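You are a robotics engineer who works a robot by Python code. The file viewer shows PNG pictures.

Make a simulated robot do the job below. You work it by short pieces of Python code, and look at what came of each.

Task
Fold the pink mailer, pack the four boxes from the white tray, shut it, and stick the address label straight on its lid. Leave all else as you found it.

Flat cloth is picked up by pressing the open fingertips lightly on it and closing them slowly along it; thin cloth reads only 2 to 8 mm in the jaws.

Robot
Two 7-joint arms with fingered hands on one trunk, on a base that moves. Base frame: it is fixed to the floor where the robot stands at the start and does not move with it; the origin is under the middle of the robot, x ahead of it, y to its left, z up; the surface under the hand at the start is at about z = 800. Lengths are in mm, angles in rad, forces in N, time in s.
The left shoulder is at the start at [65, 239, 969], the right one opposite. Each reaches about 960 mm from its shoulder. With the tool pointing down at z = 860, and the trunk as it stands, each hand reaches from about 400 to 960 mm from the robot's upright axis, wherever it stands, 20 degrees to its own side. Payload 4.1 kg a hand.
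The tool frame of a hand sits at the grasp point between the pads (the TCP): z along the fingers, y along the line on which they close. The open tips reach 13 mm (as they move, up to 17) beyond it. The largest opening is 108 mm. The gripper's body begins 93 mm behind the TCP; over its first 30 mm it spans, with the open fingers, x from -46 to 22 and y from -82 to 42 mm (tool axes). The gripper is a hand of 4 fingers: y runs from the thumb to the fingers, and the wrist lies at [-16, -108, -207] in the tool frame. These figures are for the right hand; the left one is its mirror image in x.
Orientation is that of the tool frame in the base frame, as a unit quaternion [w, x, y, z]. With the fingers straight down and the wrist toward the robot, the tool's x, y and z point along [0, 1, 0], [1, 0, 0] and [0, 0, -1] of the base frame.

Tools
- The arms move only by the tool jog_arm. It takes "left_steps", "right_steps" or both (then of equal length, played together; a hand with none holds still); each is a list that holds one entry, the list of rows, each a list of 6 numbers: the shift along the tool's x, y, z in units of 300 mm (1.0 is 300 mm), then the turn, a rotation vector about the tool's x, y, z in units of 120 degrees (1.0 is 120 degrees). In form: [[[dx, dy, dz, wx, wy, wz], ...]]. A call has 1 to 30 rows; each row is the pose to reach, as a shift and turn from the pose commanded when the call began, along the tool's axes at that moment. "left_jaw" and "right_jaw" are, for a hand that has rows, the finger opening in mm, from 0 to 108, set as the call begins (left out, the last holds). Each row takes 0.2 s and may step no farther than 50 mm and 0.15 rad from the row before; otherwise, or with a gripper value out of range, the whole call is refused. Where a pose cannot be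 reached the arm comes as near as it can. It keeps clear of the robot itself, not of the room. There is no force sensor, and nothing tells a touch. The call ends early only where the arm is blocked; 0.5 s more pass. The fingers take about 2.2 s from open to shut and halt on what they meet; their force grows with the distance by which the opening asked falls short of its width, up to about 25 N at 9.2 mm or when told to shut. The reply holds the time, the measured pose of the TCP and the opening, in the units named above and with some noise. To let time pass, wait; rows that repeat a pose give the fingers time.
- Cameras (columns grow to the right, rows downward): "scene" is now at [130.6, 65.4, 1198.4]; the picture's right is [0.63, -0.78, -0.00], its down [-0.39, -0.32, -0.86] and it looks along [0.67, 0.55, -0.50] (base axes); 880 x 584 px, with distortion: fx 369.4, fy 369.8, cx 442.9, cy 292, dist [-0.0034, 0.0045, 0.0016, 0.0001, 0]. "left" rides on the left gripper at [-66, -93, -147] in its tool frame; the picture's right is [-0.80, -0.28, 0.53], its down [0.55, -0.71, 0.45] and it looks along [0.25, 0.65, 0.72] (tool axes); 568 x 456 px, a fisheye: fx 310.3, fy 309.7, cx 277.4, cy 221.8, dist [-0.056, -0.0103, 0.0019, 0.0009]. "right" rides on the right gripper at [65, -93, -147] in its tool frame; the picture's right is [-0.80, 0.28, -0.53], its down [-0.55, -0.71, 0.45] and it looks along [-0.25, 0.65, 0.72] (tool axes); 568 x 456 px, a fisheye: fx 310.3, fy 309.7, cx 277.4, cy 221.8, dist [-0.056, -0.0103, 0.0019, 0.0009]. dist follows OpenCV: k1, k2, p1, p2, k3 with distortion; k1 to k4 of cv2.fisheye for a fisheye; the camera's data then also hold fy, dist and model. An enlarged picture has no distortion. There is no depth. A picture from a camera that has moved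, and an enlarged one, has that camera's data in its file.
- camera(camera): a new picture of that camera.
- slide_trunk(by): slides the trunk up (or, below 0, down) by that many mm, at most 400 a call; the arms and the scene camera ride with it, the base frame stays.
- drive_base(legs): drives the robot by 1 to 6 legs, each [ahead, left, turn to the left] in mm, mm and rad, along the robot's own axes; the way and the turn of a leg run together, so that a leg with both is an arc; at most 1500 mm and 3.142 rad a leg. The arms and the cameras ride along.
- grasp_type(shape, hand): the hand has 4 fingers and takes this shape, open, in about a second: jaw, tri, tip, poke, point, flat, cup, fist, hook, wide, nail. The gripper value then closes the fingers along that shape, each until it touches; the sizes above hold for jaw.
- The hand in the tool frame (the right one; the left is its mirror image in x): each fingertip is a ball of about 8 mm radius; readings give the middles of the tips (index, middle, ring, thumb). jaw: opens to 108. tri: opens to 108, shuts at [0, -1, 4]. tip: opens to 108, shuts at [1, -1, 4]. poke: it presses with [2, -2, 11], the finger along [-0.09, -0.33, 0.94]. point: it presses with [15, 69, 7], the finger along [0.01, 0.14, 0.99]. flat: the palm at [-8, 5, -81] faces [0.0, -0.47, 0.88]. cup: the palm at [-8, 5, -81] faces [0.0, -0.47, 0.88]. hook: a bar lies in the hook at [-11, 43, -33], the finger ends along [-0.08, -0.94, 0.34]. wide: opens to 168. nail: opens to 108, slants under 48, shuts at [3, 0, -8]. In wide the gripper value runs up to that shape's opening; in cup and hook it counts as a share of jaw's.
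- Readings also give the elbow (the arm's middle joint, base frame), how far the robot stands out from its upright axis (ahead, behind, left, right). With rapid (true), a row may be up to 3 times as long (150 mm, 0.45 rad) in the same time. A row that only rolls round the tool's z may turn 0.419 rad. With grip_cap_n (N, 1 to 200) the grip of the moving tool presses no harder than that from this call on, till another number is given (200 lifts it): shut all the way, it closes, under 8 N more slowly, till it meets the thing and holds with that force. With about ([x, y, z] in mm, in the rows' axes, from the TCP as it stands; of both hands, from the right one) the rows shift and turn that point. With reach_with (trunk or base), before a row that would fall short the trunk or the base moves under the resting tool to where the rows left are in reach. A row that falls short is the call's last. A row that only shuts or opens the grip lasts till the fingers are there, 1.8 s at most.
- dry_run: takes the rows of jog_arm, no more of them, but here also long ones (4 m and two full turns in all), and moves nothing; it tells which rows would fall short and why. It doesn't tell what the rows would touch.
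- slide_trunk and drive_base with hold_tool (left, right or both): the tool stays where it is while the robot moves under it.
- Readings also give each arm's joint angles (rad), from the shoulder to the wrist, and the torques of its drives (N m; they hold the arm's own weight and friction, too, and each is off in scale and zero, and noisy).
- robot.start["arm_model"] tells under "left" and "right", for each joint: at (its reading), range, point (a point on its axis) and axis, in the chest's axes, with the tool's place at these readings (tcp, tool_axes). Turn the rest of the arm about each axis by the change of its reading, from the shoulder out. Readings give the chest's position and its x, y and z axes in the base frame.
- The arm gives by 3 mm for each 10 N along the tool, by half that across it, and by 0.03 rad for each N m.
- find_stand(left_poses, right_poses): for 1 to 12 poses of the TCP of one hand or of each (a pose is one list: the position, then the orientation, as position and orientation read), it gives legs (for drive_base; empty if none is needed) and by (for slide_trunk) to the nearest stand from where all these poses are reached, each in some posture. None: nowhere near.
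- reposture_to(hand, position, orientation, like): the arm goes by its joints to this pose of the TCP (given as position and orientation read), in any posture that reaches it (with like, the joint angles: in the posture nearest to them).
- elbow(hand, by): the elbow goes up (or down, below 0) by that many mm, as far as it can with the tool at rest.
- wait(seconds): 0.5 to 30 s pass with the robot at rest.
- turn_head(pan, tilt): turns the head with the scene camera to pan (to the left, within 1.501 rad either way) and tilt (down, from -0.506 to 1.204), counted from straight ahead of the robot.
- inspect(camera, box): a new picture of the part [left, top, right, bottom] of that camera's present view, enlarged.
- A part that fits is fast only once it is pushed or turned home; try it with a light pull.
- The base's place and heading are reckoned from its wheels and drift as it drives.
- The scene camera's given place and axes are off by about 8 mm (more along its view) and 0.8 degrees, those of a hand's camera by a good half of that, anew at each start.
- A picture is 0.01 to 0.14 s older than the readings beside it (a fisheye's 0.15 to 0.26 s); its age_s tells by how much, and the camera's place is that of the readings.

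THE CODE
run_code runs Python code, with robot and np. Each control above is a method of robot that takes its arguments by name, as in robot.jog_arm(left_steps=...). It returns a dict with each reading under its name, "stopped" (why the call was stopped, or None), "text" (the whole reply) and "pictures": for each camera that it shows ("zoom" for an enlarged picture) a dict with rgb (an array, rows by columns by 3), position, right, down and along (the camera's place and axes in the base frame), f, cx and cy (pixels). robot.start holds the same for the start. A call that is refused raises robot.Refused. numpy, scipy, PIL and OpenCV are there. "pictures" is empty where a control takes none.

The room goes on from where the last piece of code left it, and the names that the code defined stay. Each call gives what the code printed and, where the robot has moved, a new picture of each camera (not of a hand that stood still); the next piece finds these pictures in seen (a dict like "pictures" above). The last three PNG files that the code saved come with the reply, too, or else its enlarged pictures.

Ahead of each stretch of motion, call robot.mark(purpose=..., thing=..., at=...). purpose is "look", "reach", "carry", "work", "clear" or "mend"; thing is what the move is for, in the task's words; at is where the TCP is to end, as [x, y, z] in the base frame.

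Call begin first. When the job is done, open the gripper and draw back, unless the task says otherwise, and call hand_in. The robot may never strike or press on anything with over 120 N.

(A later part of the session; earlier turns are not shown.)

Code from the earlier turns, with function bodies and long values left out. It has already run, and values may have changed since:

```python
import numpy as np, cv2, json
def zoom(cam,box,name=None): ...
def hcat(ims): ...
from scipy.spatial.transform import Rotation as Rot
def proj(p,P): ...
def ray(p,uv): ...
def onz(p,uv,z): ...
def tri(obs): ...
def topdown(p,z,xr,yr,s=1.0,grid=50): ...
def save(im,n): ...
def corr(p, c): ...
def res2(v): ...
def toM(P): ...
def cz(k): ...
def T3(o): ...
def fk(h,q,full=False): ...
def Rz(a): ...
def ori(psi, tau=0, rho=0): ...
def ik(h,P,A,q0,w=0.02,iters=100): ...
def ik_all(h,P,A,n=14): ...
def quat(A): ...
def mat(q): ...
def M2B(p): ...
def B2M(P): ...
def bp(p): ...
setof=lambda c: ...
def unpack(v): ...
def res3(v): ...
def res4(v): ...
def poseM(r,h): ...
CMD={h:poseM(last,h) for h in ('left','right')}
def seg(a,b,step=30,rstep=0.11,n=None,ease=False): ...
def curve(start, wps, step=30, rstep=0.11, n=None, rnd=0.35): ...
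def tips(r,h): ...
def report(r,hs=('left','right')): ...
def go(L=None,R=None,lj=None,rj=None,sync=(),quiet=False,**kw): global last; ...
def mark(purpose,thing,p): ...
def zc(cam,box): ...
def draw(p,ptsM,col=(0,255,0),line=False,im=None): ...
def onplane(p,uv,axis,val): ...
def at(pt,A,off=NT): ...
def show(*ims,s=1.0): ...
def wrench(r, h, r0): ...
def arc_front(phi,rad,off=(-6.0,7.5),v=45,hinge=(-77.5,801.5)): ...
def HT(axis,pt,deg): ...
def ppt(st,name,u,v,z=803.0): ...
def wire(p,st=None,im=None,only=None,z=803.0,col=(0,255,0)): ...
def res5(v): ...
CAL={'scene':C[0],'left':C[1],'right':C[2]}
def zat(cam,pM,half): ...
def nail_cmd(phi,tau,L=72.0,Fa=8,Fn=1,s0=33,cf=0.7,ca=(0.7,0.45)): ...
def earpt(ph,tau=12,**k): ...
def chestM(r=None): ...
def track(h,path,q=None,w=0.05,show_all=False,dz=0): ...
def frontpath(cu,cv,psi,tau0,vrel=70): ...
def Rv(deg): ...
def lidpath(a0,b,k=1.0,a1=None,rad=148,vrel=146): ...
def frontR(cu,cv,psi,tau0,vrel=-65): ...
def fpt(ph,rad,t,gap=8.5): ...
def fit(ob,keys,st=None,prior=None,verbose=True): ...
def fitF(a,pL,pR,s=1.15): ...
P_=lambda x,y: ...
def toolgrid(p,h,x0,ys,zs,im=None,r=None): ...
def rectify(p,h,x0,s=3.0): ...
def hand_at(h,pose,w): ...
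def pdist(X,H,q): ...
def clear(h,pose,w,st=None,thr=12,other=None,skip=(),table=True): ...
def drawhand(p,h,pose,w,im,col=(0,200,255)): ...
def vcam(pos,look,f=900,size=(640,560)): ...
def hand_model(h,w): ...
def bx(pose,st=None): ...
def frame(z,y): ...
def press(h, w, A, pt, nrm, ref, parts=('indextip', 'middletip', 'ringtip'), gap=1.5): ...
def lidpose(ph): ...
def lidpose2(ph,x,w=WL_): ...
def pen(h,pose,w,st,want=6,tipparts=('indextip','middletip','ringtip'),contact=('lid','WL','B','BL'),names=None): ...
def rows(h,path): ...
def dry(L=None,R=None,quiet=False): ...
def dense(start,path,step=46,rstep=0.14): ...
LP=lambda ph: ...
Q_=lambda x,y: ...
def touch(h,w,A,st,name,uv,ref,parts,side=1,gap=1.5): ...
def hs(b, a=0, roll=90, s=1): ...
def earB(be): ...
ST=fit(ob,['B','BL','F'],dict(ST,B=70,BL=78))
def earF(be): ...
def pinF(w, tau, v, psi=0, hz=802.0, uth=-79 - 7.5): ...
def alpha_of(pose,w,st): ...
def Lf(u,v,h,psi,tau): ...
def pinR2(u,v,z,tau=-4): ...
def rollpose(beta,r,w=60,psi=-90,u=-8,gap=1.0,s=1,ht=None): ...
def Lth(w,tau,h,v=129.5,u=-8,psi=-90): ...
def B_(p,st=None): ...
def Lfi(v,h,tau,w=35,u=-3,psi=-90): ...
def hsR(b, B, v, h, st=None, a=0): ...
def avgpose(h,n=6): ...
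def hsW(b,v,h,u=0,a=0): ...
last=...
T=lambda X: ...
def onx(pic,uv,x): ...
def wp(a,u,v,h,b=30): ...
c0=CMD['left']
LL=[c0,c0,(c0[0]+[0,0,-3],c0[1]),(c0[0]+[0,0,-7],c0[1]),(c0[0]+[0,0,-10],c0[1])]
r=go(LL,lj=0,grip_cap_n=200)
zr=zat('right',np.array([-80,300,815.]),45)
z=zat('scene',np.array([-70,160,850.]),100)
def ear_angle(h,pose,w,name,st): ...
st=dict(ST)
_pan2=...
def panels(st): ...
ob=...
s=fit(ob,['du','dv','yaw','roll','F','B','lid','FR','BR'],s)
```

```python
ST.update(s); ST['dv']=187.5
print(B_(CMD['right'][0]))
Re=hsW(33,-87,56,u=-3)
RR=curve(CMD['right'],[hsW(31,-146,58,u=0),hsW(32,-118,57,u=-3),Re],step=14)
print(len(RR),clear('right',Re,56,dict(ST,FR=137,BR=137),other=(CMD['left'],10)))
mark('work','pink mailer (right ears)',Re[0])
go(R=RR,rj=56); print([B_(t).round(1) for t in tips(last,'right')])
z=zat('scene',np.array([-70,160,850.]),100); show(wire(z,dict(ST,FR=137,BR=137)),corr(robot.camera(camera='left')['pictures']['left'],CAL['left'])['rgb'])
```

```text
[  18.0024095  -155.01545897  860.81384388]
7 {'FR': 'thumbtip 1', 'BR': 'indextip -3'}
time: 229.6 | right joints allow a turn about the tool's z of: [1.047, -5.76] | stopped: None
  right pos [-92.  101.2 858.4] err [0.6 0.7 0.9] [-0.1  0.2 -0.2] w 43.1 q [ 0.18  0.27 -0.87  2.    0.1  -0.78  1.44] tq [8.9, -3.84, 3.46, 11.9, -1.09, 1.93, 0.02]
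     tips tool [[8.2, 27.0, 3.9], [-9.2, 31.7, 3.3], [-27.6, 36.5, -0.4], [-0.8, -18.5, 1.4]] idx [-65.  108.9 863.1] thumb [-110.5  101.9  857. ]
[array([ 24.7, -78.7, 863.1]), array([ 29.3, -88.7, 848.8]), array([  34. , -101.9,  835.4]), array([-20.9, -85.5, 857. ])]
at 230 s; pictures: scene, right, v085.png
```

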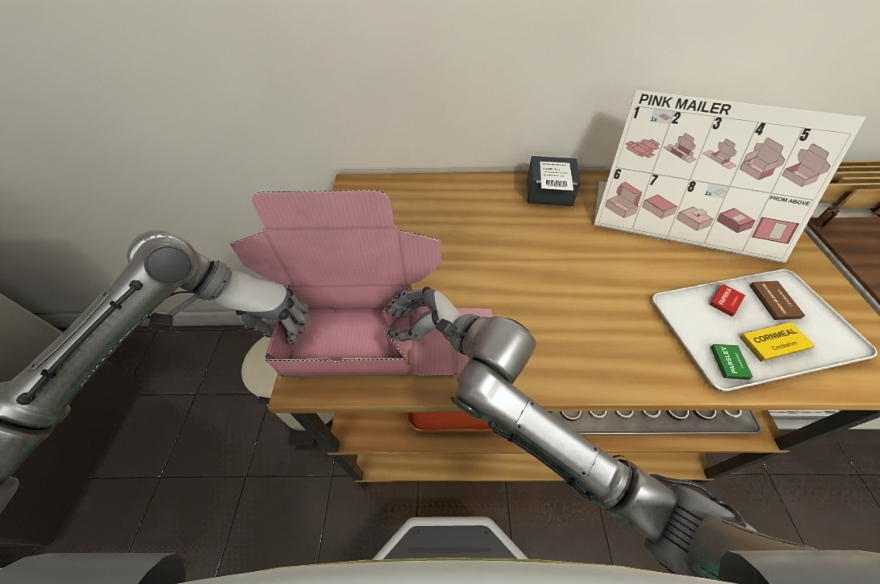

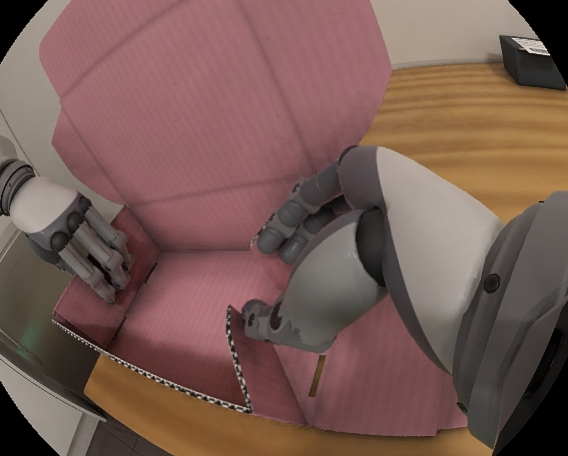

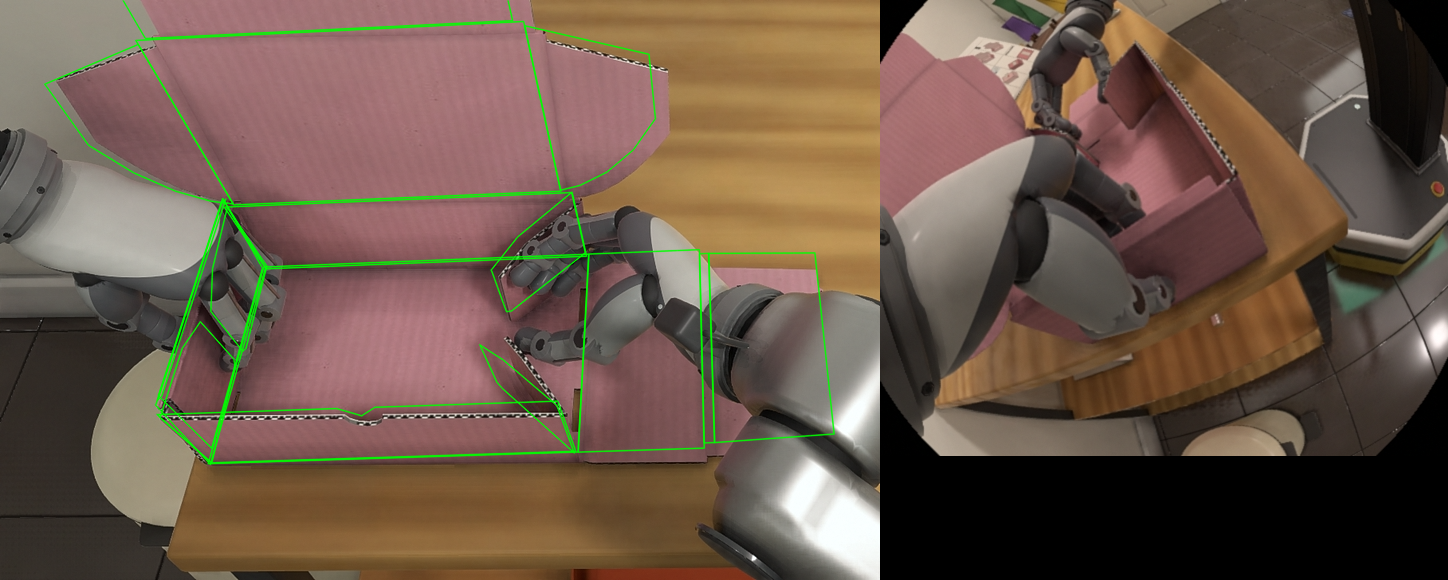

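```python
ob=[(z,'base',(-40,-114),(577,411)),(z,'base',(40,-114),(583,305)),(z,'oR',(-77.6,-199.4),(706,462)),(z,'iR',(70.7,-281.5),(815,269)),(z,'base',(-77.5,119.5,800.5),(206,460)),(z,'F',(-154.3,117.8,801.5),(162,416)),(z,'F',(-154.3,-117.8,801.5),(564,413)),(z,'FR',(-136.4,-189.8,801.5),(506,338)),(z,'BR',(136.4,-189.8,801.5),(503,277)),(z,'WL',(273.3,178.2),(56,80)),(z,'WR',(273.3,-178.2),(668,71)),(z,'B',(154,-117.8,801.5),(580,203))]
s=fit(ob,['du','dv','yaw','roll','F','B','lid','FR','BR'],dict(ST,FR=120,BR=130))
ST.update(s)
best=None
for u in (-8,-6,-4,-2,0):
    for v in (-94,-91,-88,-85):
        P=hsW(33,v,52,u=u); a=ear_angle('right',P,62,'FR',ST)[0]; b=ear_angle('right',P,62,'BR',ST)[0]; e=abs(a-138)+abs(b-138)
        if best is None or e<best[0]: best=(e,u,v,a,b,P)
print(best[:5],B_(CMD['right'][0]))
Re=best[5]
go(R=seg(CMD['right'],Re,n=3),rj=62); print([B_(t).round(1) for t in tips(last,'right')])
z=zat('scene',np.array([-70,160,850.]),100); show(wire(z,dict(ST,FR=137,BR=137)))
```

```text
{'du': -90.2, 'dv': 186.5, 'yaw': -0.5, 'roll': 0.2, 'F': 85.7, 'B': 92.0, 'lid': -1.9, 'FR': 126.2, 'BR': 135.8} rms mm 1.2
(1.0, -6, -91, 138.0, 139.0) [ -1.58153465 -85.97607249 857.5       ]
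time: 231.8 | right joints allow a turn about the tool's z of: [1.047, -5.76] | stopped: None
  right pos [-96.8  93.3 853.8] err [ 0.2 -2.2  0.3] [-0.1  0.  -0.1] w 62.0 q [ 0.16  0.27 -0.87  2.    0.08 -0.78  1.44] tq [9.45, -3.41, 3.84, 11.76, -0.95, 1.83, 0.0]
     tips tool [[9.3, 39.8, 3.7], [-9.5, 38.0, 4.3], [-27.0, 39.0, -0.2], [-4.4, -39.0, 1.9]] idx [-57.  101.  859.6] thumb [-135.9   92.9  849.1]
[array([ 34.1, -85.1, 859.6]), array([ 32.2, -94.9, 843.5]), array([  33.2, -108.2,  831.3]), array([-44.8, -94. , 849.1])]
at 232 s; pictures: scene, right, v086.png
```

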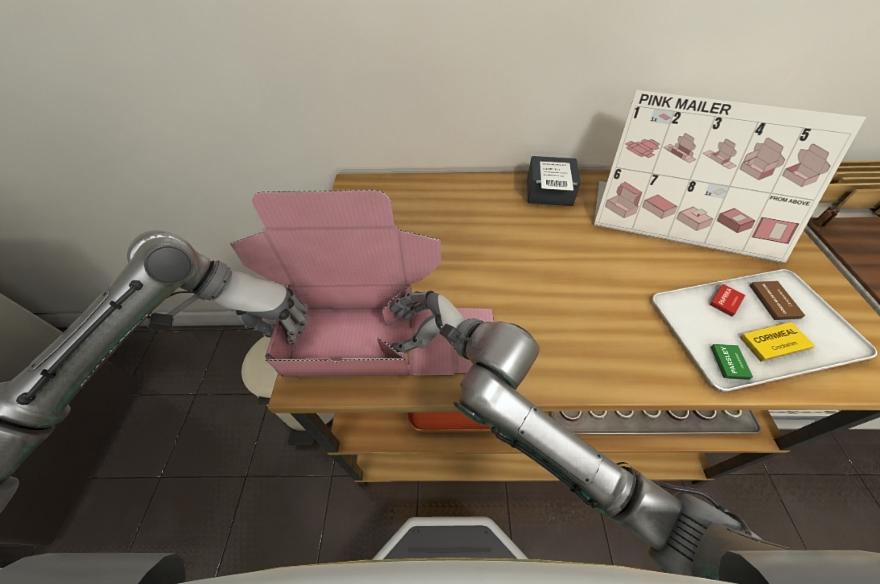

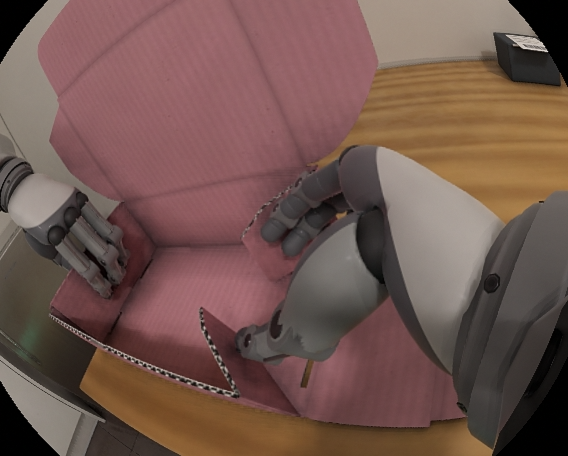

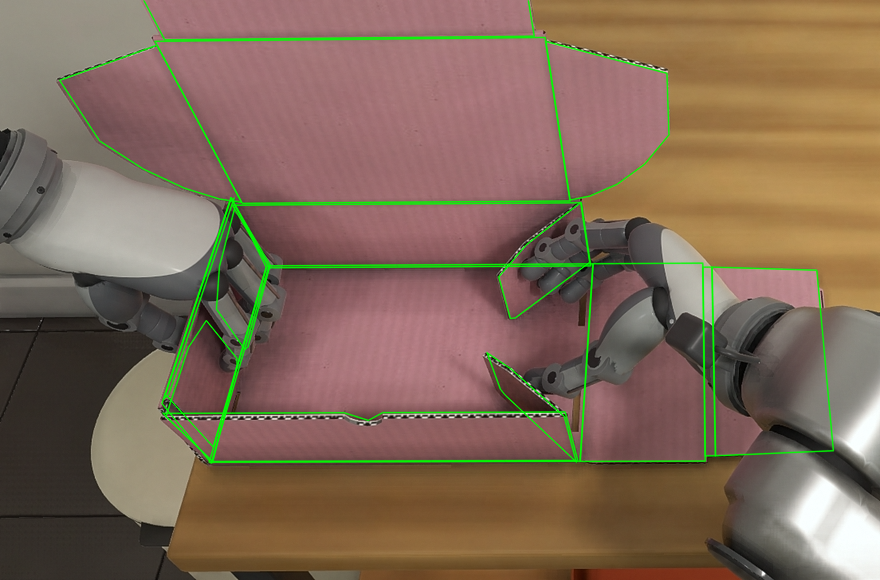

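```python
last=robot.wait(seconds=4.5)
ST.update(roll=0)
stq=dict(ST,FR=84,BR=84,sL=45,iL=135,oL=90)
Lnow=poseM(last,'left'); print([B_(t).round(1) for t in tips(last,'left')])
z1=zat('scene',ppt(ST,'oL',-77,199)+[0,-12,-8],14); l1=zat('left',ppt(ST,'oL',-77,199)+[0,-5,0],45)
show(z1['rgb'],l1['rgb'])
def topR(psi,tau,w,u,v,h): return bx(at([u,v,801.5+h],ori(psi,tau),np.array([-0.5,w/2+8,4.])))
for psi,tau,w,u in ((0,30,24,-60),(10,30,24,-62),(10,20,24,-62),(15,35,24,-63)):
    P=topR(psi,tau,w,u,115.5,91.5); print(psi,tau,w,u,clear('right',P,w,stq,other=(Lnow,10)),'thumb',B_(P[0]+P[1]@[-1,-w/2-8,3]).round(0))
    track('right',curve(CMD['right'],[hsW(35,-150,120,u=-30),(P[0]+[-20,-20,50],P[1]),P]))
```

```text
[array([-23.8, 110. , 836.3]), array([ -4.5, 109.4, 836. ]), array([ 13.4, 108.2, 839.6]), array([-15.6, 128.6, 838.9])]
0 30 24 -60 {'F': 'thumbtip 3', 'FL': 'thumbtip 4', 'oL': 'indextip 4', 'sL': 'middletip 2', 'iL': 'middletip 2', 'HAND': 'middle-palm 11'} thumb [-95. 115. 874.]
max err 59.1 min margin 0.0 end q [ 0.46 -0.4  -1.38  1.22 -0.82 -1.65  1.45] elbow [-390.  -54.  927.]
10 30 24 -62 {'F': 'thumbtip 4', 'FL': 'thumbtip 8', 'oL': 'indextip 4', 'sL': 'middletip 2', 'iL': 'middletip 2', 'HAND': 'ring-index 9'} thumb [-97. 109. 874.]
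max err 3.5 min margin 0.0 end q [ 0.3  -0.4  -1.31  1.35 -0.93 -1.41  1.25] elbow [-431.  -60.  911.]
10 20 24 -62 {'F': 'thumbtip 7', 'FL': 'indextip 9', 'oL': 'indextip 4', 'sL': 'middletip 2', 'iL': 'middletip 2', 'HAND': 'ring-index 4'} thumb [-99. 108. 880.]
max err 11.4 min margin 0.0 end q [ 0.45 -0.4  -1.31  1.41 -0.64 -1.58  1.22] elbow [-390.  -55.  927.]
15 35 24 -63 {'F': 'thumbtip 3', 'FL': 'thumbtip 8', 'oL': 'indextip 4', 'sL': 'middletip 2', 'iL': 'middletip 1', 'HAND': 'ring-index 10'} thumb [-95. 106. 871.]
max err 0.0 min margin 0.06 end q [ 0.27 -0.34 -1.32  1.39 -1.   -1.29  1.25] elbow [-436.  -81.  898.]
at 236 s; pictures: scene, v087.png
```

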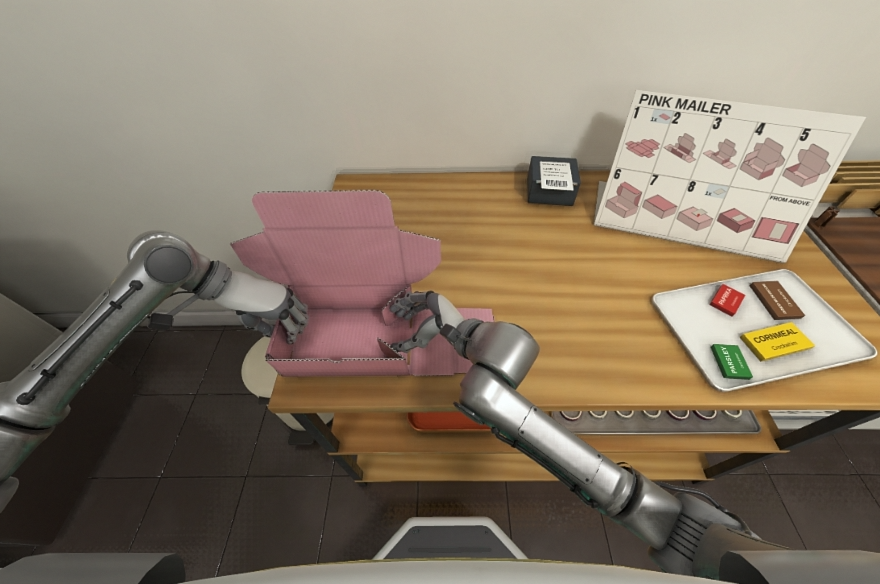

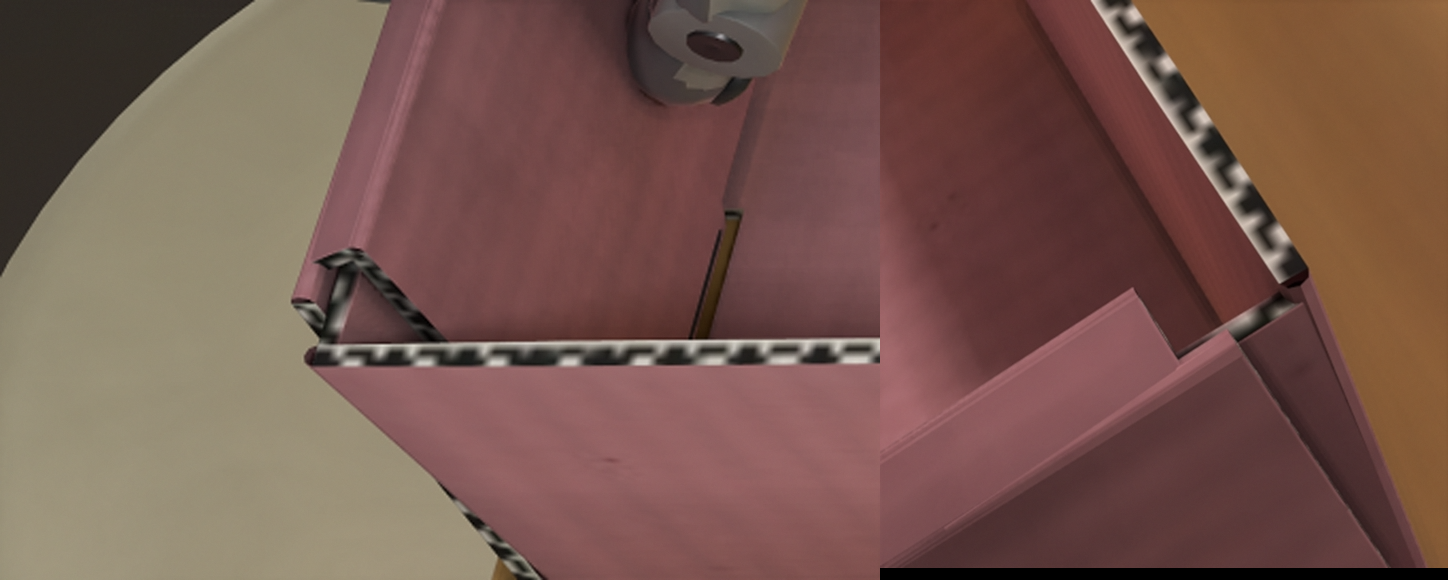

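```python
print(last['text'][:200]); print([l for l in last['text'].split('\n') if 'lick' in l])
pts={'a wall top':((293,301),(1232-880,333)),'b strip bot':((314,264),(1178-880,359)),'c strip top':((352,248),(1135-880,291))}
for k,(a,b) in pts.items():
    X,res=tri([(z1,a),(l1,b)]); print(k,(B_(B2M(X))-[0,0,801.5]).round(1),np.round(res,1))
stq.update(sL=66,iL=114)
def mind(h,pose,w,st,other,skipparts=()):
    n,X,R=hand_at(h,pose,w); k=[i for i,a in enumerate(n) if a not in skipparts]
    d=min((pdist(X[k],H,q)-R[k]).min() for name,(H,q) in panels(st).items() if name in ('F','FL','oL','sL','iL','lid','WL','B'))
    n2,X2,R2=hand_at('left' if h=='right' else 'right',other[0],other[1]); D=np.linalg.norm(X[:,None]-X2[None],axis=2)-R[:,None]-R2[None]
    return d,D.min()
res=[]; c,Rc=chestM(); q0=np.array(last['right_joint angles'])
for part,w in (('thumbtip',0),('thumbtip',62),('indextip',62),('indextip',30),('ringtip',62)):
    n,C,R=hand_model('right',w); i=max(j for j,a in enumerate(n) if a==part)
    for psi in (0,20,40,60,80):
        for tau in (-15,0,15,30,45):
            for rho in (-40,-20,0,20,40):
                P=bx(at([-60,115.5,801.5+83.5+7.3],ori(psi,tau,rho),C[i]))
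                d,dh=mind('right',P,w,stq,(Lnow,10),(part,))
                if d>3 and dh>10:
                    q,e,m,el=ik('right',Rc.T@(P[0]-c),Rc.T@P[1],q0,w=0.05,iters=40)
                    if e<1: res.append((round(min(d*2,dh,m*100,25),1),part,w,psi,tau,rho,round(d),round(dh),round(m,2),q.round(2)))
res.sort(key=lambda r:-r[0])
for r in res[:25]: print(r)
```

```text
time: 236.3
left_position: [308.6, 724.6, 839.0]
left_orientation: [0.0, 0.971, 0.239, 0.001]
left_gripper_width: 12.6
left_shape: jaw
left_fingertips: [[-9.2, 10.0, 2.7], [10.1, 11.8, 3.0], [27.9, 14
[]
a wall top [-80.7 119.8  79.7] [0.1 0.1]
b strip bot [-76.3 119.   79.6] [0.2 0.2]
c strip top [-76.1 113.7  82.8] [0.2 0.2]
(np.float64(17.9), 'ringtip', 62, 0, 45, 40, 12, 19, np.float64(0.18), array([ 0.08, -0.22, -1.18,  1.34, -1.57, -0.69,  2.03]))
(np.float64(17.0), 'ringtip', 62, 20, 45, 20, 9, 20, np.float64(0.21), array([ 0.11, -0.19, -1.22,  1.45, -1.25, -0.67,  1.54]))
(np.float64(14.4), 'ringtip', 62, 20, 30, 20, 9, 14, np.float64(0.21), array([ 0.27, -0.2 , -1.31,  1.61, -0.72, -1.02,  1.28]))
(np.float64(14.0), 'ringtip', 62, 20, 45, 40, 10, 14, np.float64(0.17), array([-0.11, -0.23, -0.99,  1.52, -0.86, -0.11,  1.11]))
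(np.float64(13.8), 'ringtip', 62, 0, 30, 40, 13, 14, np.float64(0.14), array([ 0.07, -0.26, -1.22,  1.49, -1.07, -0.82,  1.67]))
(np.float64(12.1), 'ringtip', 62, 40, 45, 20, 6, 16, np.float64(0.35), array([ 0.18, -0.05, -1.18,  1.61, -0.7 , -0.38,  1.08]))
(np.float64(12.0), 'indextip', 62, 0, 45, 20, 7, 14, np.float64(0.12), array([ 0.1 , -0.28, -1.26,  1.3 , -1.42, -1.04,  1.72]))
(np.float64(10.3), 'ringtip', 62, 40, 30, 20, 7, 10, np.float64(0.4), array([ 0.43, -0.  , -1.31,  1.77, -0.31, -0.82,  1.08]))
(np.float64(9.9), 'ringtip', 62, 40, 45, 0, 5, 24, np.float64(0.27), array([ 0.2 , -0.13, -1.28,  1.5 , -1.07, -0.71,  1.23]))
(np.float64(8.4), 'ringtip', 62, 20, 45, 0, 7, 25, np.float64(0.08), array([ 0.19, -0.32, -1.33,  1.26, -1.29, -1.08,  1.45]))
(np.float64(8.3), 'ringtip', 62, 40, 30, 0, 4, 19, np.float64(0.26), array([ 0.41, -0.14, -1.38,  1.65, -0.57, -1.1 ,  1.02]))
(np.float64(7.8), 'ringtip', 62, 40, 45, -20, 4, 29, np.float64(0.14), array([ 0.24, -0.26, -1.36,  1.29, -1.27, -1.04,  1.24]))
(np.float64(7.7), 'ringtip', 62, 60, 45, 20, 4, 11, np.float64(0.55), array([ 0.49,  0.15, -1.29,  1.66, -0.16, -0.19,  0.91]))
(np.float64(6.9), 'ringtip', 62, 40, 15, 0, 3, 11, np.float64(0.25), array([ 0.66, -0.15, -1.39,  1.72, -0.15, -1.41,  1.04]))
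(np.float64(6.3), 'indextip', 62, 40, 45, -40, 11, 16, np.float64(0.06), array([ 0.25, -0.34, -1.38,  1.15, -1.4 , -1.31,  1.15]))
(np.float64(5.3), 'ringtip', 62, 20, 30, 0, 6, 20, np.float64(0.05), array([ 0.3 , -0.35, -1.37,  1.4 , -0.85, -1.3 ,  1.21]))
(np.float64(3.9), 'indextip', 62, 40, 30, -40, 13, 11, np.float64(0.04), array([ 0.36, -0.36, -1.43,  1.28, -1.03, -1.46,  0.84]))
(np.float64(3.5), 'ringtip', 62, 20, 15, 0, 6, 11, np.float64(0.04), array([ 0.53, -0.37, -1.35,  1.49, -0.42, -1.57,  1.17]))
(np.float64(3.4), 'ringtip', 62, 0, 45, 20, 10, 23, np.float64(0.03), array([ 0.14, -0.37, -1.29,  1.19, -1.42, -1.09,  1.75]))
(np.float64(0.6), 'ringtip', 62, 0, 30, 20, 10, 18, np.float64(0.01), array([ 0.19, -0.4 , -1.31,  1.34, -1.02, -1.23,  1.54]))
at 236 s; pictures: none, as the robot has not moved
```

```python
_rep0=globals().get('_rep0',report)
_go0=globals().get('_go0',go)
def go(*a,**k):
    r=_go0(*a,**k)
    for l in r['text'].split('\n'):
        if 'lick' in l or 'sound' in l or 'hear' in l: print('>>>',l)
    return r
IT=np.array([9,39,4.])
def topI(h,psi=14,tau=45,rho=20,u=-60,v=114.8): return bx(at([u,v,801.5+h],ori(psi,tau,rho),IT))
Pc=topI(90); print(mind('right',Pc,62,stq,(Lnow,10),('indextip',)),mind('right',topI(86),62,stq,(Lnow,10),('indextip',)))
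r0=CMD['right']
w1=hsW(33,-112,128,u=-14); Pa=topI(135,u=-75,v=95); Pb=topI(102)
RR=curve(r0,[w1,Pa,Pb],step=36,rstep=0.13)
for P in RR: print(B_(P[0]).round(0),clear('right',P,62,stq,thr=8,other=(Lnow,10)))
track('right',RR)
if dry(R=RR+[topI(75)]):
    mark('work','pink mailer (left tabs)',Pc[0])
    go(R=RR); print(B_(tips(last,'right')[0]).round(1))
    z1=zat('scene',np.array([-130,280,860.]),50); l1=zat('left',ppt(ST,'oL',-60,199)+[0,-5,0],70); show(z1['rgb'],l1['rgb'])
```

```text
(np.float64(5.549765599786665), np.float64(5.112650287965536)) (np.float64(5.329454616135945), np.float64(5.942567368499709))
[ -8. -96. 872.] {'FR': 'thumb -5', 'BR': 'ringtip -7'}
[ -10. -102.  895.] {'BR': 'ringtip -4'}
[ -16. -104.  921.] {}
[-26. -85. 927.] {}
[-36. -62. 924.] {}
[-47. -39. 922.] {}
[-58. -15. 919.] {}
[-69.   9. 917.] {}
[-79.  32. 914.] {}
[-89.  54. 912.] {}
[-97.  74. 909.] {}
[-92.  89. 892.] {'HAND': 'ringtip-index 15'}
[-85.  98. 876.] {'HAND': 'ringtip-index 4'}
max err 0.0 min margin 0.28 end q [ 0.21 -0.12 -1.29  1.5  -1.19 -0.88  1.6 ] elbow [-443. -162.  869.]
every row is in reach
time: 239.5 | right joints allow a turn about the tool's z of: [0.0, -2.793] | stopped: None
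  right pos [-172.9  288.1  877.4] err [1.2 2.4 1. ] [-0.  -0.2 -0.2] w 61.6 q [ 0.4  -0.07 -1.44  1.52 -1.06 -1.08  1.71] tq [8.02, -14.17, 4.08, 11.31, -1.15, 0.14, 0.04]
     tips tool [[9.0, 37.8, 4.6], [-9.5, 38.0, 4.3], [-26.9, 39.6, -0.2], [-4.5, -39.1, 3.8]] idx [-148.5  304.3  903.3] thumb [-195.5  279.7  846.1]
[-59.3 117.3 903.3]
at 240 s; pictures: scene, right, v088.png
```

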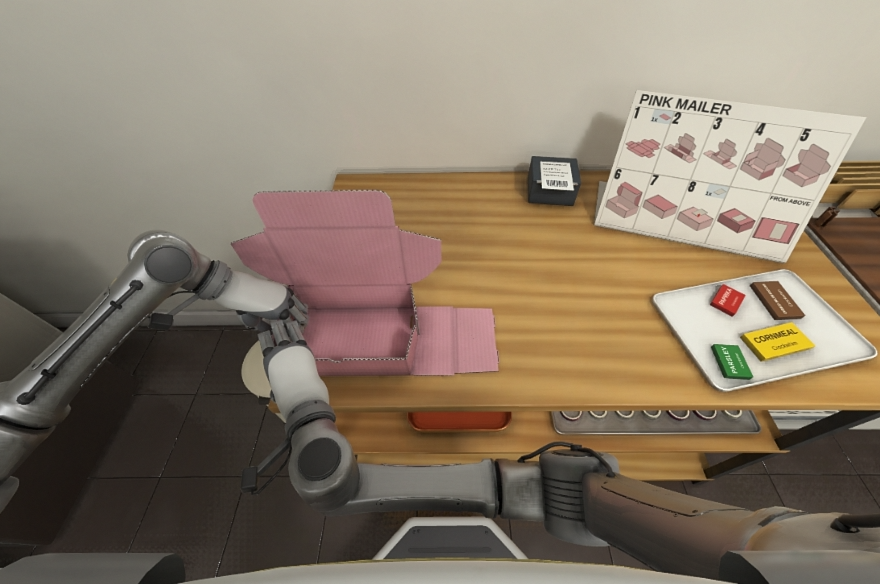

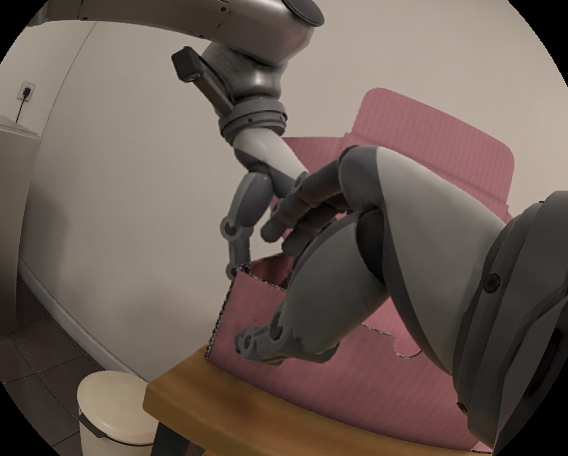

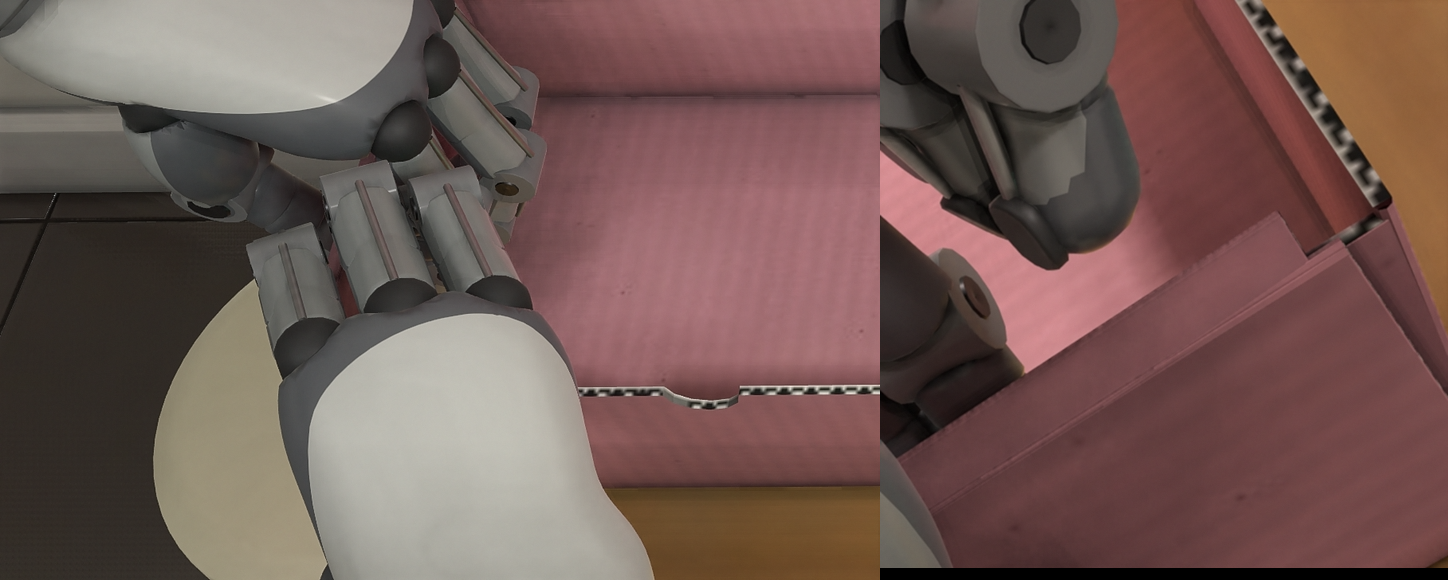

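```python
zr=zc('right',[215,195,315,295])
it=tips(last,'right')[0]
im=wire(zr,stq,only=('oL','sL','iL'))
for dz_ in (0,-6,-12):
    u,v=proj(zr,M2B(it+[0,0,dz_]))[0]; cv2.circle(im,(int(u),int(v)),4,(255,0,0),-1)
im2=wire(l1,stq,only=('oL','sL','iL'))
for dz_ in (0,-6,-12):
    u,v=proj(l1,M2B(it+[0,0,dz_]))[0]; cv2.circle(im2,(int(u),int(v)),4,(255,0,0),-1)
show(im,im2)
```

```text
at 240 s; pictures: v089.png
```

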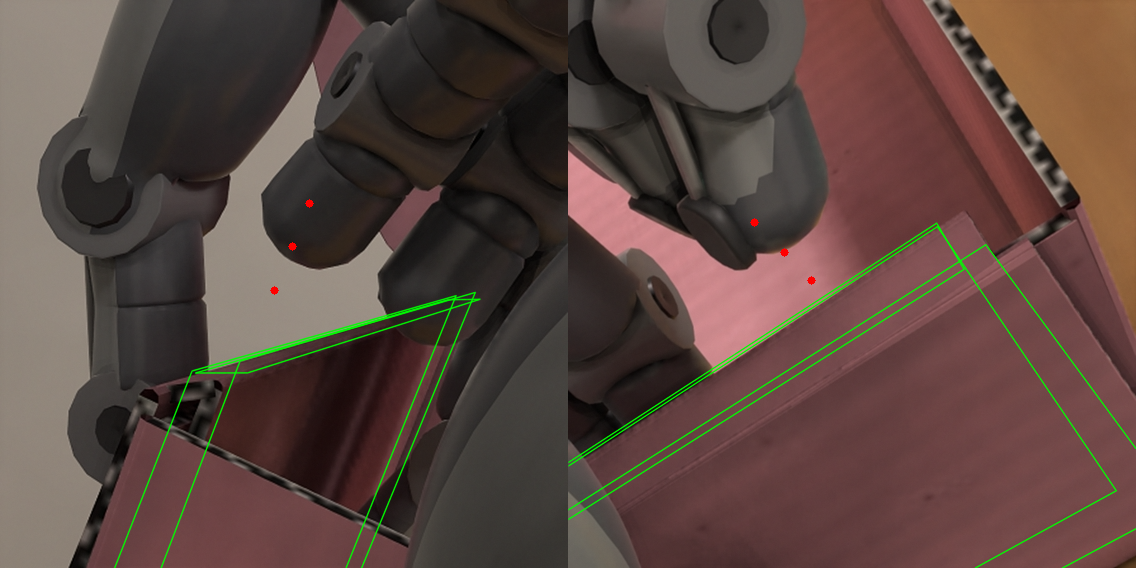

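```python
r0=CMD['right']; c0=CMD['left']
RR=[(r0[0]+[0,0,-d],r0[1]) for d in (7,13,18,22,26)]
r=go([c0]*5,RR,grip_cap_n=12); print(r['text'].split('\n')[-3:])
print(B_(tips(last,'right')[0]).round(1),[B_(t).round(1) for t in tips(last,'left')])
zr=zc('right',[215,195,315,295]); l1=zat('left',ppt(ST,'oL',-60,199)+[0,-5,0],70); show(zr['rgb'],l1['rgb'])
```

```text
time: 241.0 | left joints allow a turn about the tool's z of: [2.967, -1.92] | right joints allow a turn about the tool's z of: [0.175, -2.793] | stopped: None
  left pos [-103.5  306.7  837.6] err [ 0.2 -3.1  5.1] [-0.1 -0.1  0.2] w 12.9 q [ 0.24  0.91 -0.27  2.    1.49 -1.43 -0.91] tq [11.45, 13.11, 6.67, 1.77, -0.76, -0.15, 0.23]
     tips tool [[-8.0, 10.7, 3.2], [8.6, 12.6, 3.4], [28.5, 13.7, 0.2], [-0.9, -9.0, 2.4]] idx [-110.9  295.5  834.4] thumb [-104.9  315.6  835.2]
  right pos [-176.9  287.1  855.5] err [-2.8  1.4  5.1] [ 0.5 -0.9  0.2] w 64.8 q [ 0.52 -0.04 -1.58  1.48 -1.01 -1.18  1.88] tq [7.51, -3.88, 4.84, 2.86, 1.36, -0.51, -0.1]
     tips tool [[10.3, 44.8, 3.9], [-9.5, 38.0, 4.3], [-26.9, 39.6, -0.2], [-4.0, -39.5, 2.8]] idx [-149.1  305.   887.7] thumb [-200.2  278.7  824.3]
['chest position: [-8.2, 239.9, 1236.3]', 'chest axes: [[0.9079, 0.4191, -0.0003], [-0.4191, 0.9079, -0.0009], [-0.0001, 0.0009, 1.0]]', 'head pan, tilt: [0.0, 0.901]']
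[-60.  118.  887.7] [array([-21.7, 108.9, 834.4]), array([ -5. , 108. , 834.2]), array([ 14.9, 108.2, 837.5]), array([-15.8, 129. , 835.2])]
at 241 s; pictures: scene, right, v090.png
```

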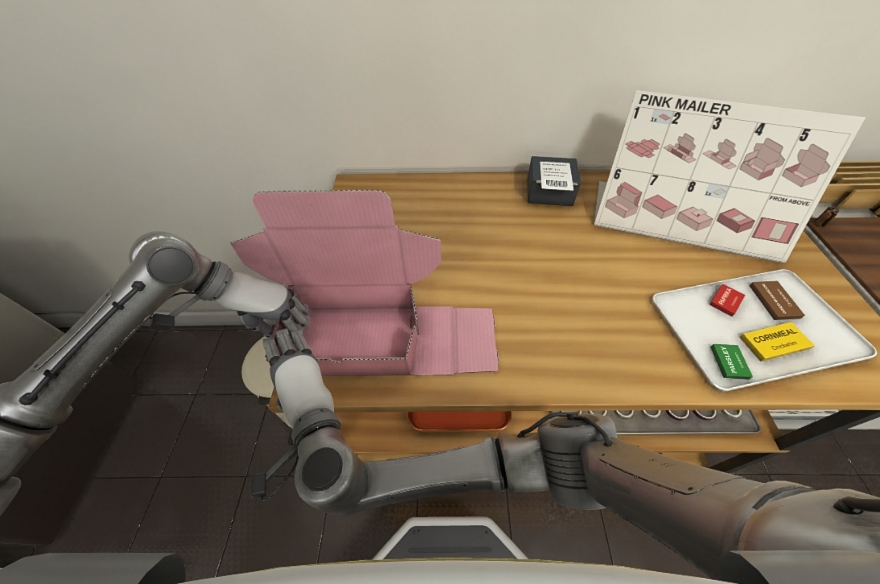

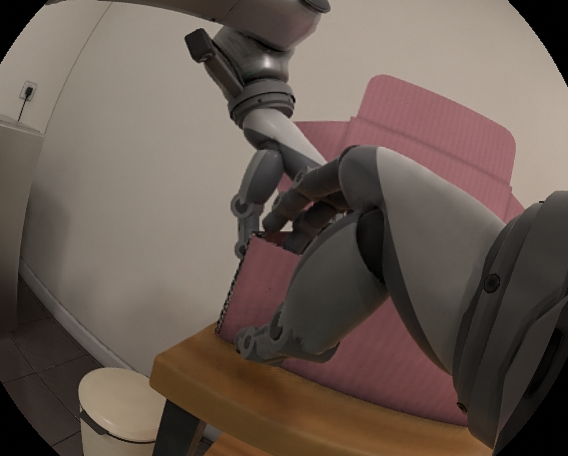

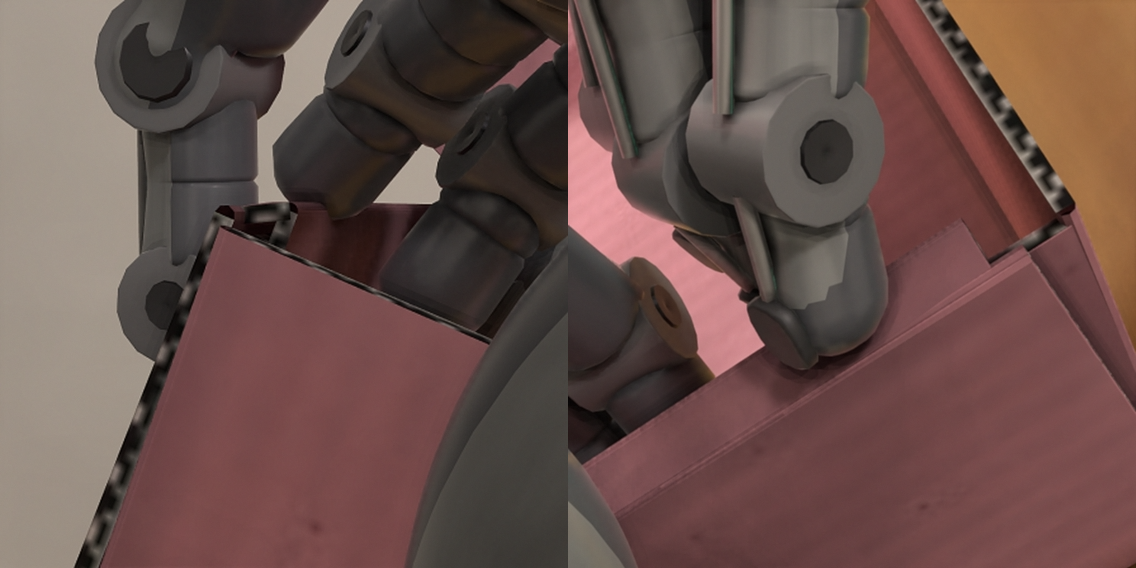

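```python
r0=CMD['right']
go(R=[(r0[0]+[0,0,-d],r0[1]) for d in (3,6)]); print(B_(tips(last,'right')[0]).round(1))
r0=CMD['right']
Pm=bx((np.array([-100,60,940.]),ori(35,42,12))); Pe=bx((np.array([-60,-170,950.]),ori(75,45,0)))
RR=curve(r0,[(r0[0]+[-4,-3,45],r0[1]),Pm,Pe],step=42,rstep=0.13)
for P in RR: print(B_(P[0]).round(0),clear('right',P,62,dict(stq,sL=90,iL=90),thr=8,other=(Lnow,10)))
if dry(R=RR):
    mark('reach','pink mailer (right side wall)',Pe[0])
    go(R=RR,rj=46,grip_cap_n=200)
    z1=zat('scene',np.array([-100,290,830.]),36); zr=zat('right',np.array([-90,300,815.]),45); show(z1['rgb'],zr['rgb'])
```

```text
time: 242.8 | right joints allow a turn about the tool's z of: [0.175, -2.967] | stopped: None
  right pos [-175.1  286.1  854.4] err [-0.9  0.4 10. ] [ 1.  -1.5  0.2] w 64.5 q [ 0.58 -0.03 -1.63  1.47 -0.99 -1.22  1.94] tq [3.39, 2.37, -0.15, -1.56, 3.68, 0.18, -0.46]
     tips tool [[8.6, 43.2, 4.0], [-9.5, 38.0, 4.3], [-26.9, 39.6, -0.2], [-4.0, -39.5, 2.8]] idx [-147.8  302.1  885.4] thumb [-198.   278.   822.9]
[-58.7 115.1 885.4]
[-87.  97. 867.] {'oL': 'indextip 6', 'sL': 'indextip 4', 'iL': 'indextip 4', 'HAND': 'ringtip-index 7'}
[-90.  91. 895.] {'HAND': 'ringtip-index 11'}
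[-94.  78. 914.] {'HAND': 'middletip-index 20'}
[-98.  62. 933.] {}
[-94.  28. 941.] {}
[-88. -11. 943.] {}
[-81. -49. 945.] {}
[-75. -85. 946.] {}
[ -69. -119.  948.] {}
[ -64. -147.  949.] {}
[ -60. -170.  950.] {}
every row is in reach
time: 245.6 | right joints allow a turn about the tool's z of: [2.443, -4.538] | stopped: None
  right pos [-151.6   15.3  953.4] err [ 0.2 -1.7  3.4] [-0.  -0.3 -0.2] w 44.7 q [ 0.49  0.88 -1.08  2.05 -0.89  0.14  1.7 ] tq [11.79, 9.77, 8.66, 8.94, 0.19, -0.32, 0.17]
     tips tool [[8.4, 31.6, 5.0], [-9.7, 31.0, 4.4], [-27.1, 31.6, 0.1], [-2.8, -31.2, 2.4]] idx [-152.8   42.5  972.2] thumb [-154.3   -5.   929.6]
at 246 s; pictures: scene, right, v091.png
```

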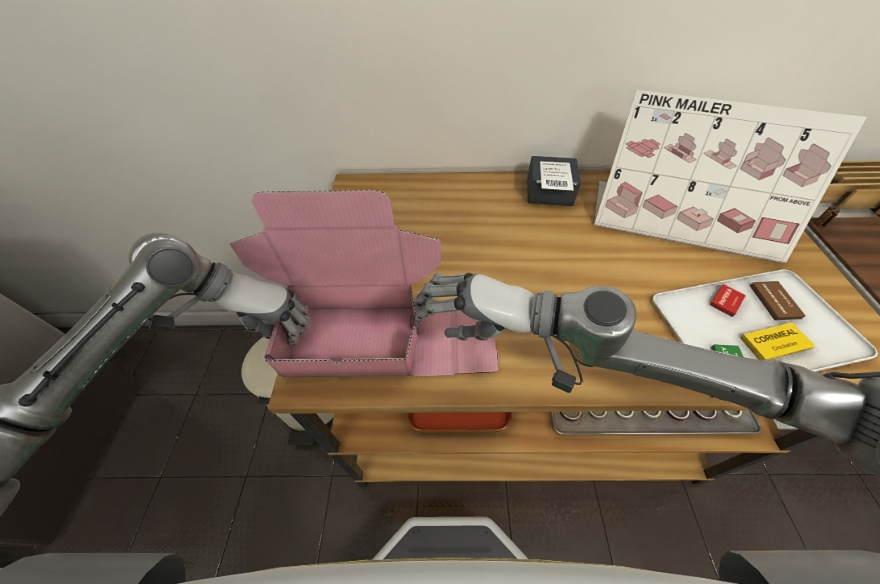

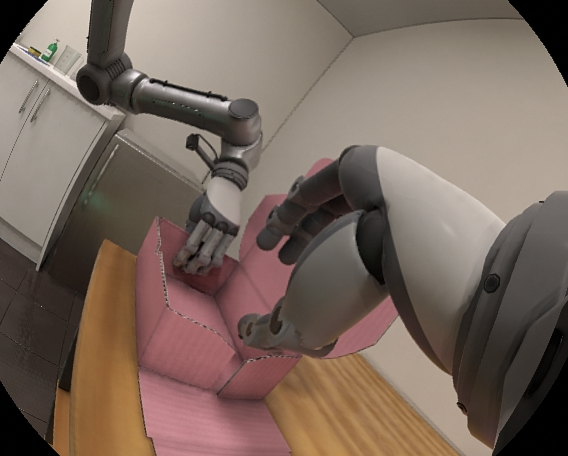

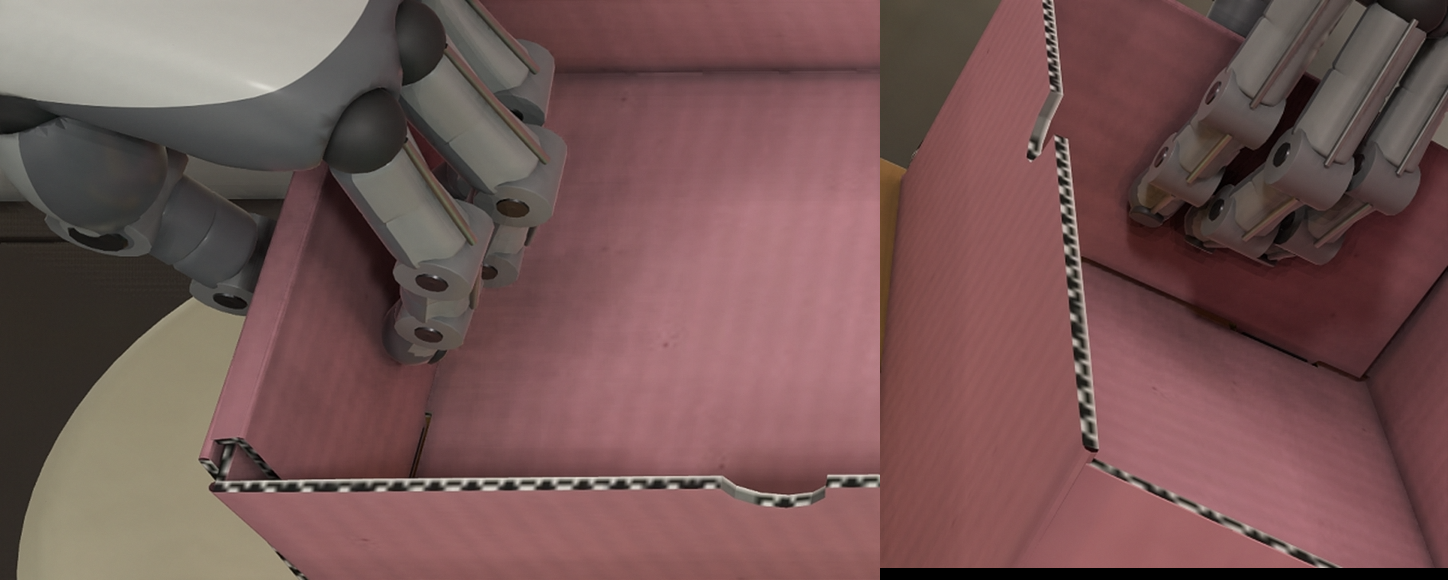

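```python
CMD['right']=poseM(last,'right')
zr=zat('right',ppt(ST,'base',30,112),22); z1=zat('scene',ppt(ST,'base',-35,112),10)
z=zat('scene',np.array([-70,160,850.]),100)
show(zr['rgb'],z1['rgb']); show(wire(z,dict(stq,sL=90,iL=90)))
```

```text
at 246 s; pictures: v092.png, v093.png
```

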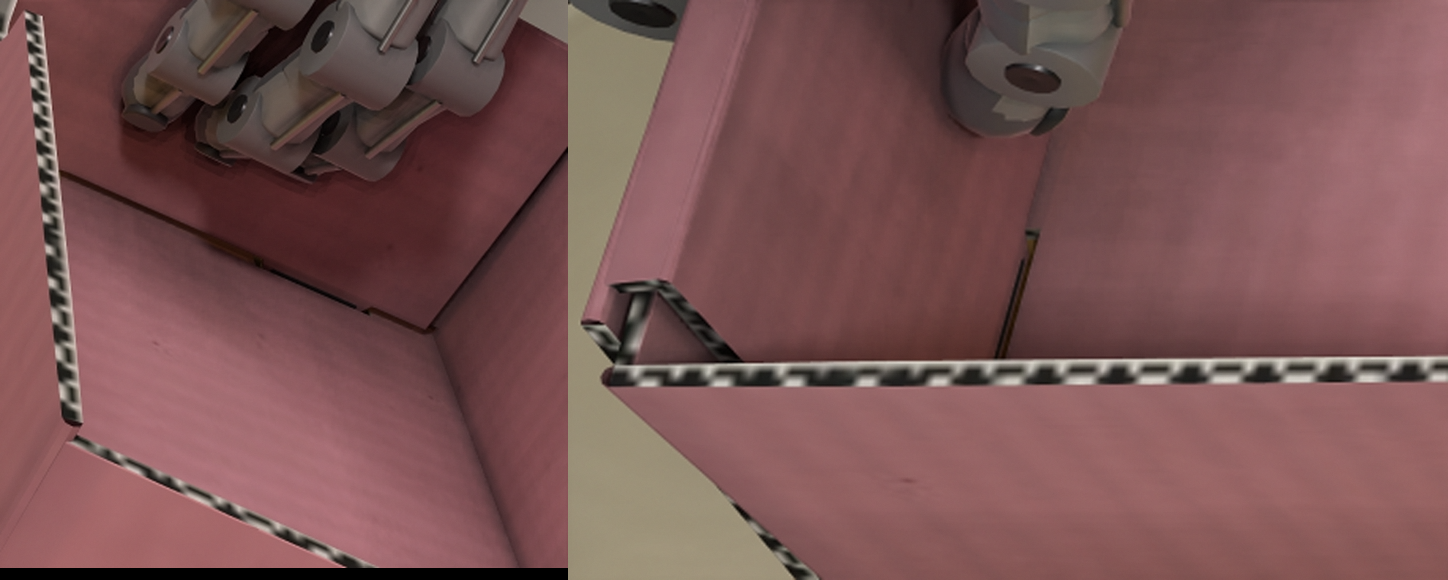

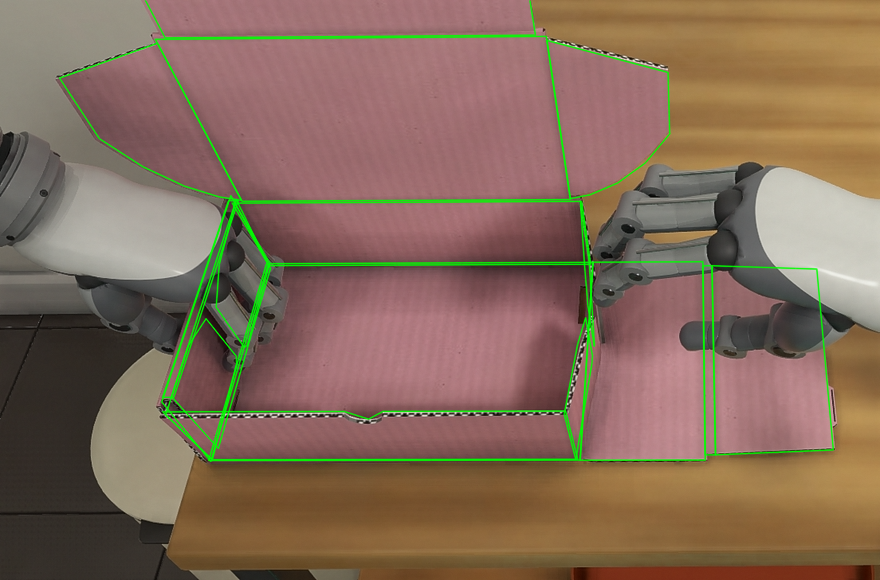

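```python
ST.update(sL=90,iL=90,oL=90,FR=83,BR=85,roll=0,F=86,B=91)
Lm=poseM(last,'left'); print(B_(Lm[0]),B_(CMD['left'][0]))
def carry(pose,s0,s1):
    G0=panels(s0)['base'][0]; G1=panels(s1)['base'][0]; K=G1@np.linalg.inv(G0); return (K[:3,:3]@pose[0]+K[:3,3],K[:3,:3]@pose[1])
s0=dict(ST); Lg=(np.r_[CMD['left'][0][:2]+[0,-2],Lm[0][2]-1],CMD['left'][1])
tgt=dict(du=-30,dv=30,yaw=0.0)
LL=[]
N=14
for i in range(1,N+1):
    t=min(1,i/9); t=0.3*t+0.7*(3*t*t-2*t**3); ro=np.clip((i-7)/7,0,1); ro=0.4*ro+0.6*(3*ro*ro-2*ro**3)
    s1=dict(s0); s1.update({k:s0[k]+t*(tgt[k]-s0[k]) for k in tgt}); s1['roll']=18*ro
    p,A=carry(Lg,s0,s1); A=A@Rot.from_euler('x',-5*ro,degrees=True).as_matrix(); LL.append((p+[0,0,-4*min(1,2*ro)],A))
sT=dict(s1)
print([np.round(P[0]) for P in LL[::3]],LL[-1][1].round(2))
FTr=np.array([-10,31,4.])
def Rf(u,v,h,tau,psi=90,st=None,w=46): return bx(at([u,v,801.5+h],ori(psi,tau),np.array([-10,w/2+8,4.])),st)
print('flap tip',ppt(sT,'iR',0,-281.5),ppt(sT,'iR',0,-240))
Rpre=Rf(-8,-305,82,52,st=sT)
RR=curve(CMD['right'],[Rf(-30,-270,165,48,psi=84,st=sT),Rpre],n=N)
for i,(P,Q) in enumerate(zip(RR,LL)):
    t=min(1,(i+1)/9); t=0.3*t+0.7*(3*t*t-2*t**3); ro=np.clip((i+1-7)/7,0,1); s1=dict(s0); s1.update({k:s0[k]+t*(tgt[k]-s0[k]) for k in tgt}); s1['roll']=18*(0.4*ro+0.6*(3*ro*ro-2*ro**3))
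    print(P[0].round(0),clear('right',P,46,s1,thr=20))
track('left',LL); track('right',RR)
dry(LL,RR)
```

```text
[-14.97116597 119.25103815 835.8       ] [-14.62609222 123.1529081  832.5       ]
[array([-100.,  299.,  835.]), array([-79., 241., 835.]), array([-54., 175., 835.]), array([-45., 156., 831.]), array([-45., 161., 829.])] [[ 1.    0.06  0.01]
 [ 0.06 -0.92 -0.39]
 [-0.02  0.39 -0.92]]
flap tip [ -30.         -230.94661205  926.76898429] [ -30.         -191.47776662  913.94477903]
[-147.   -2.  953.] {}
[-140.  -24.  952.] {}
[-133.  -48.  952.] {}
[-126.  -76.  951.] {}
[-117. -105.  950.] {}
[-109. -135.  949.] {}
[-100. -166.  949.] {}
[ -91. -197.  948.] {}
[ -82. -227.  947.] {}
[ -74. -255.  941.] {}
[ -65. -273.  921.] {}
[ -58. -282.  898.] {}
[ -53. -291.  878.] {}
[ -48. -297.  862.] {}
max err 0.0 min margin 0.52 end q [ 0.44  0.81 -0.53  1.76  1.8  -1.07 -1.05] elbow [-346.  489. 1006.]
max err 0.0 min margin 0.48 end q [ 0.54  0.96 -1.04  1.01 -0.19  1.48  0.95] elbow [-336. -524. 1048.]
every row is in reach
at 246 s; pictures: scene
```

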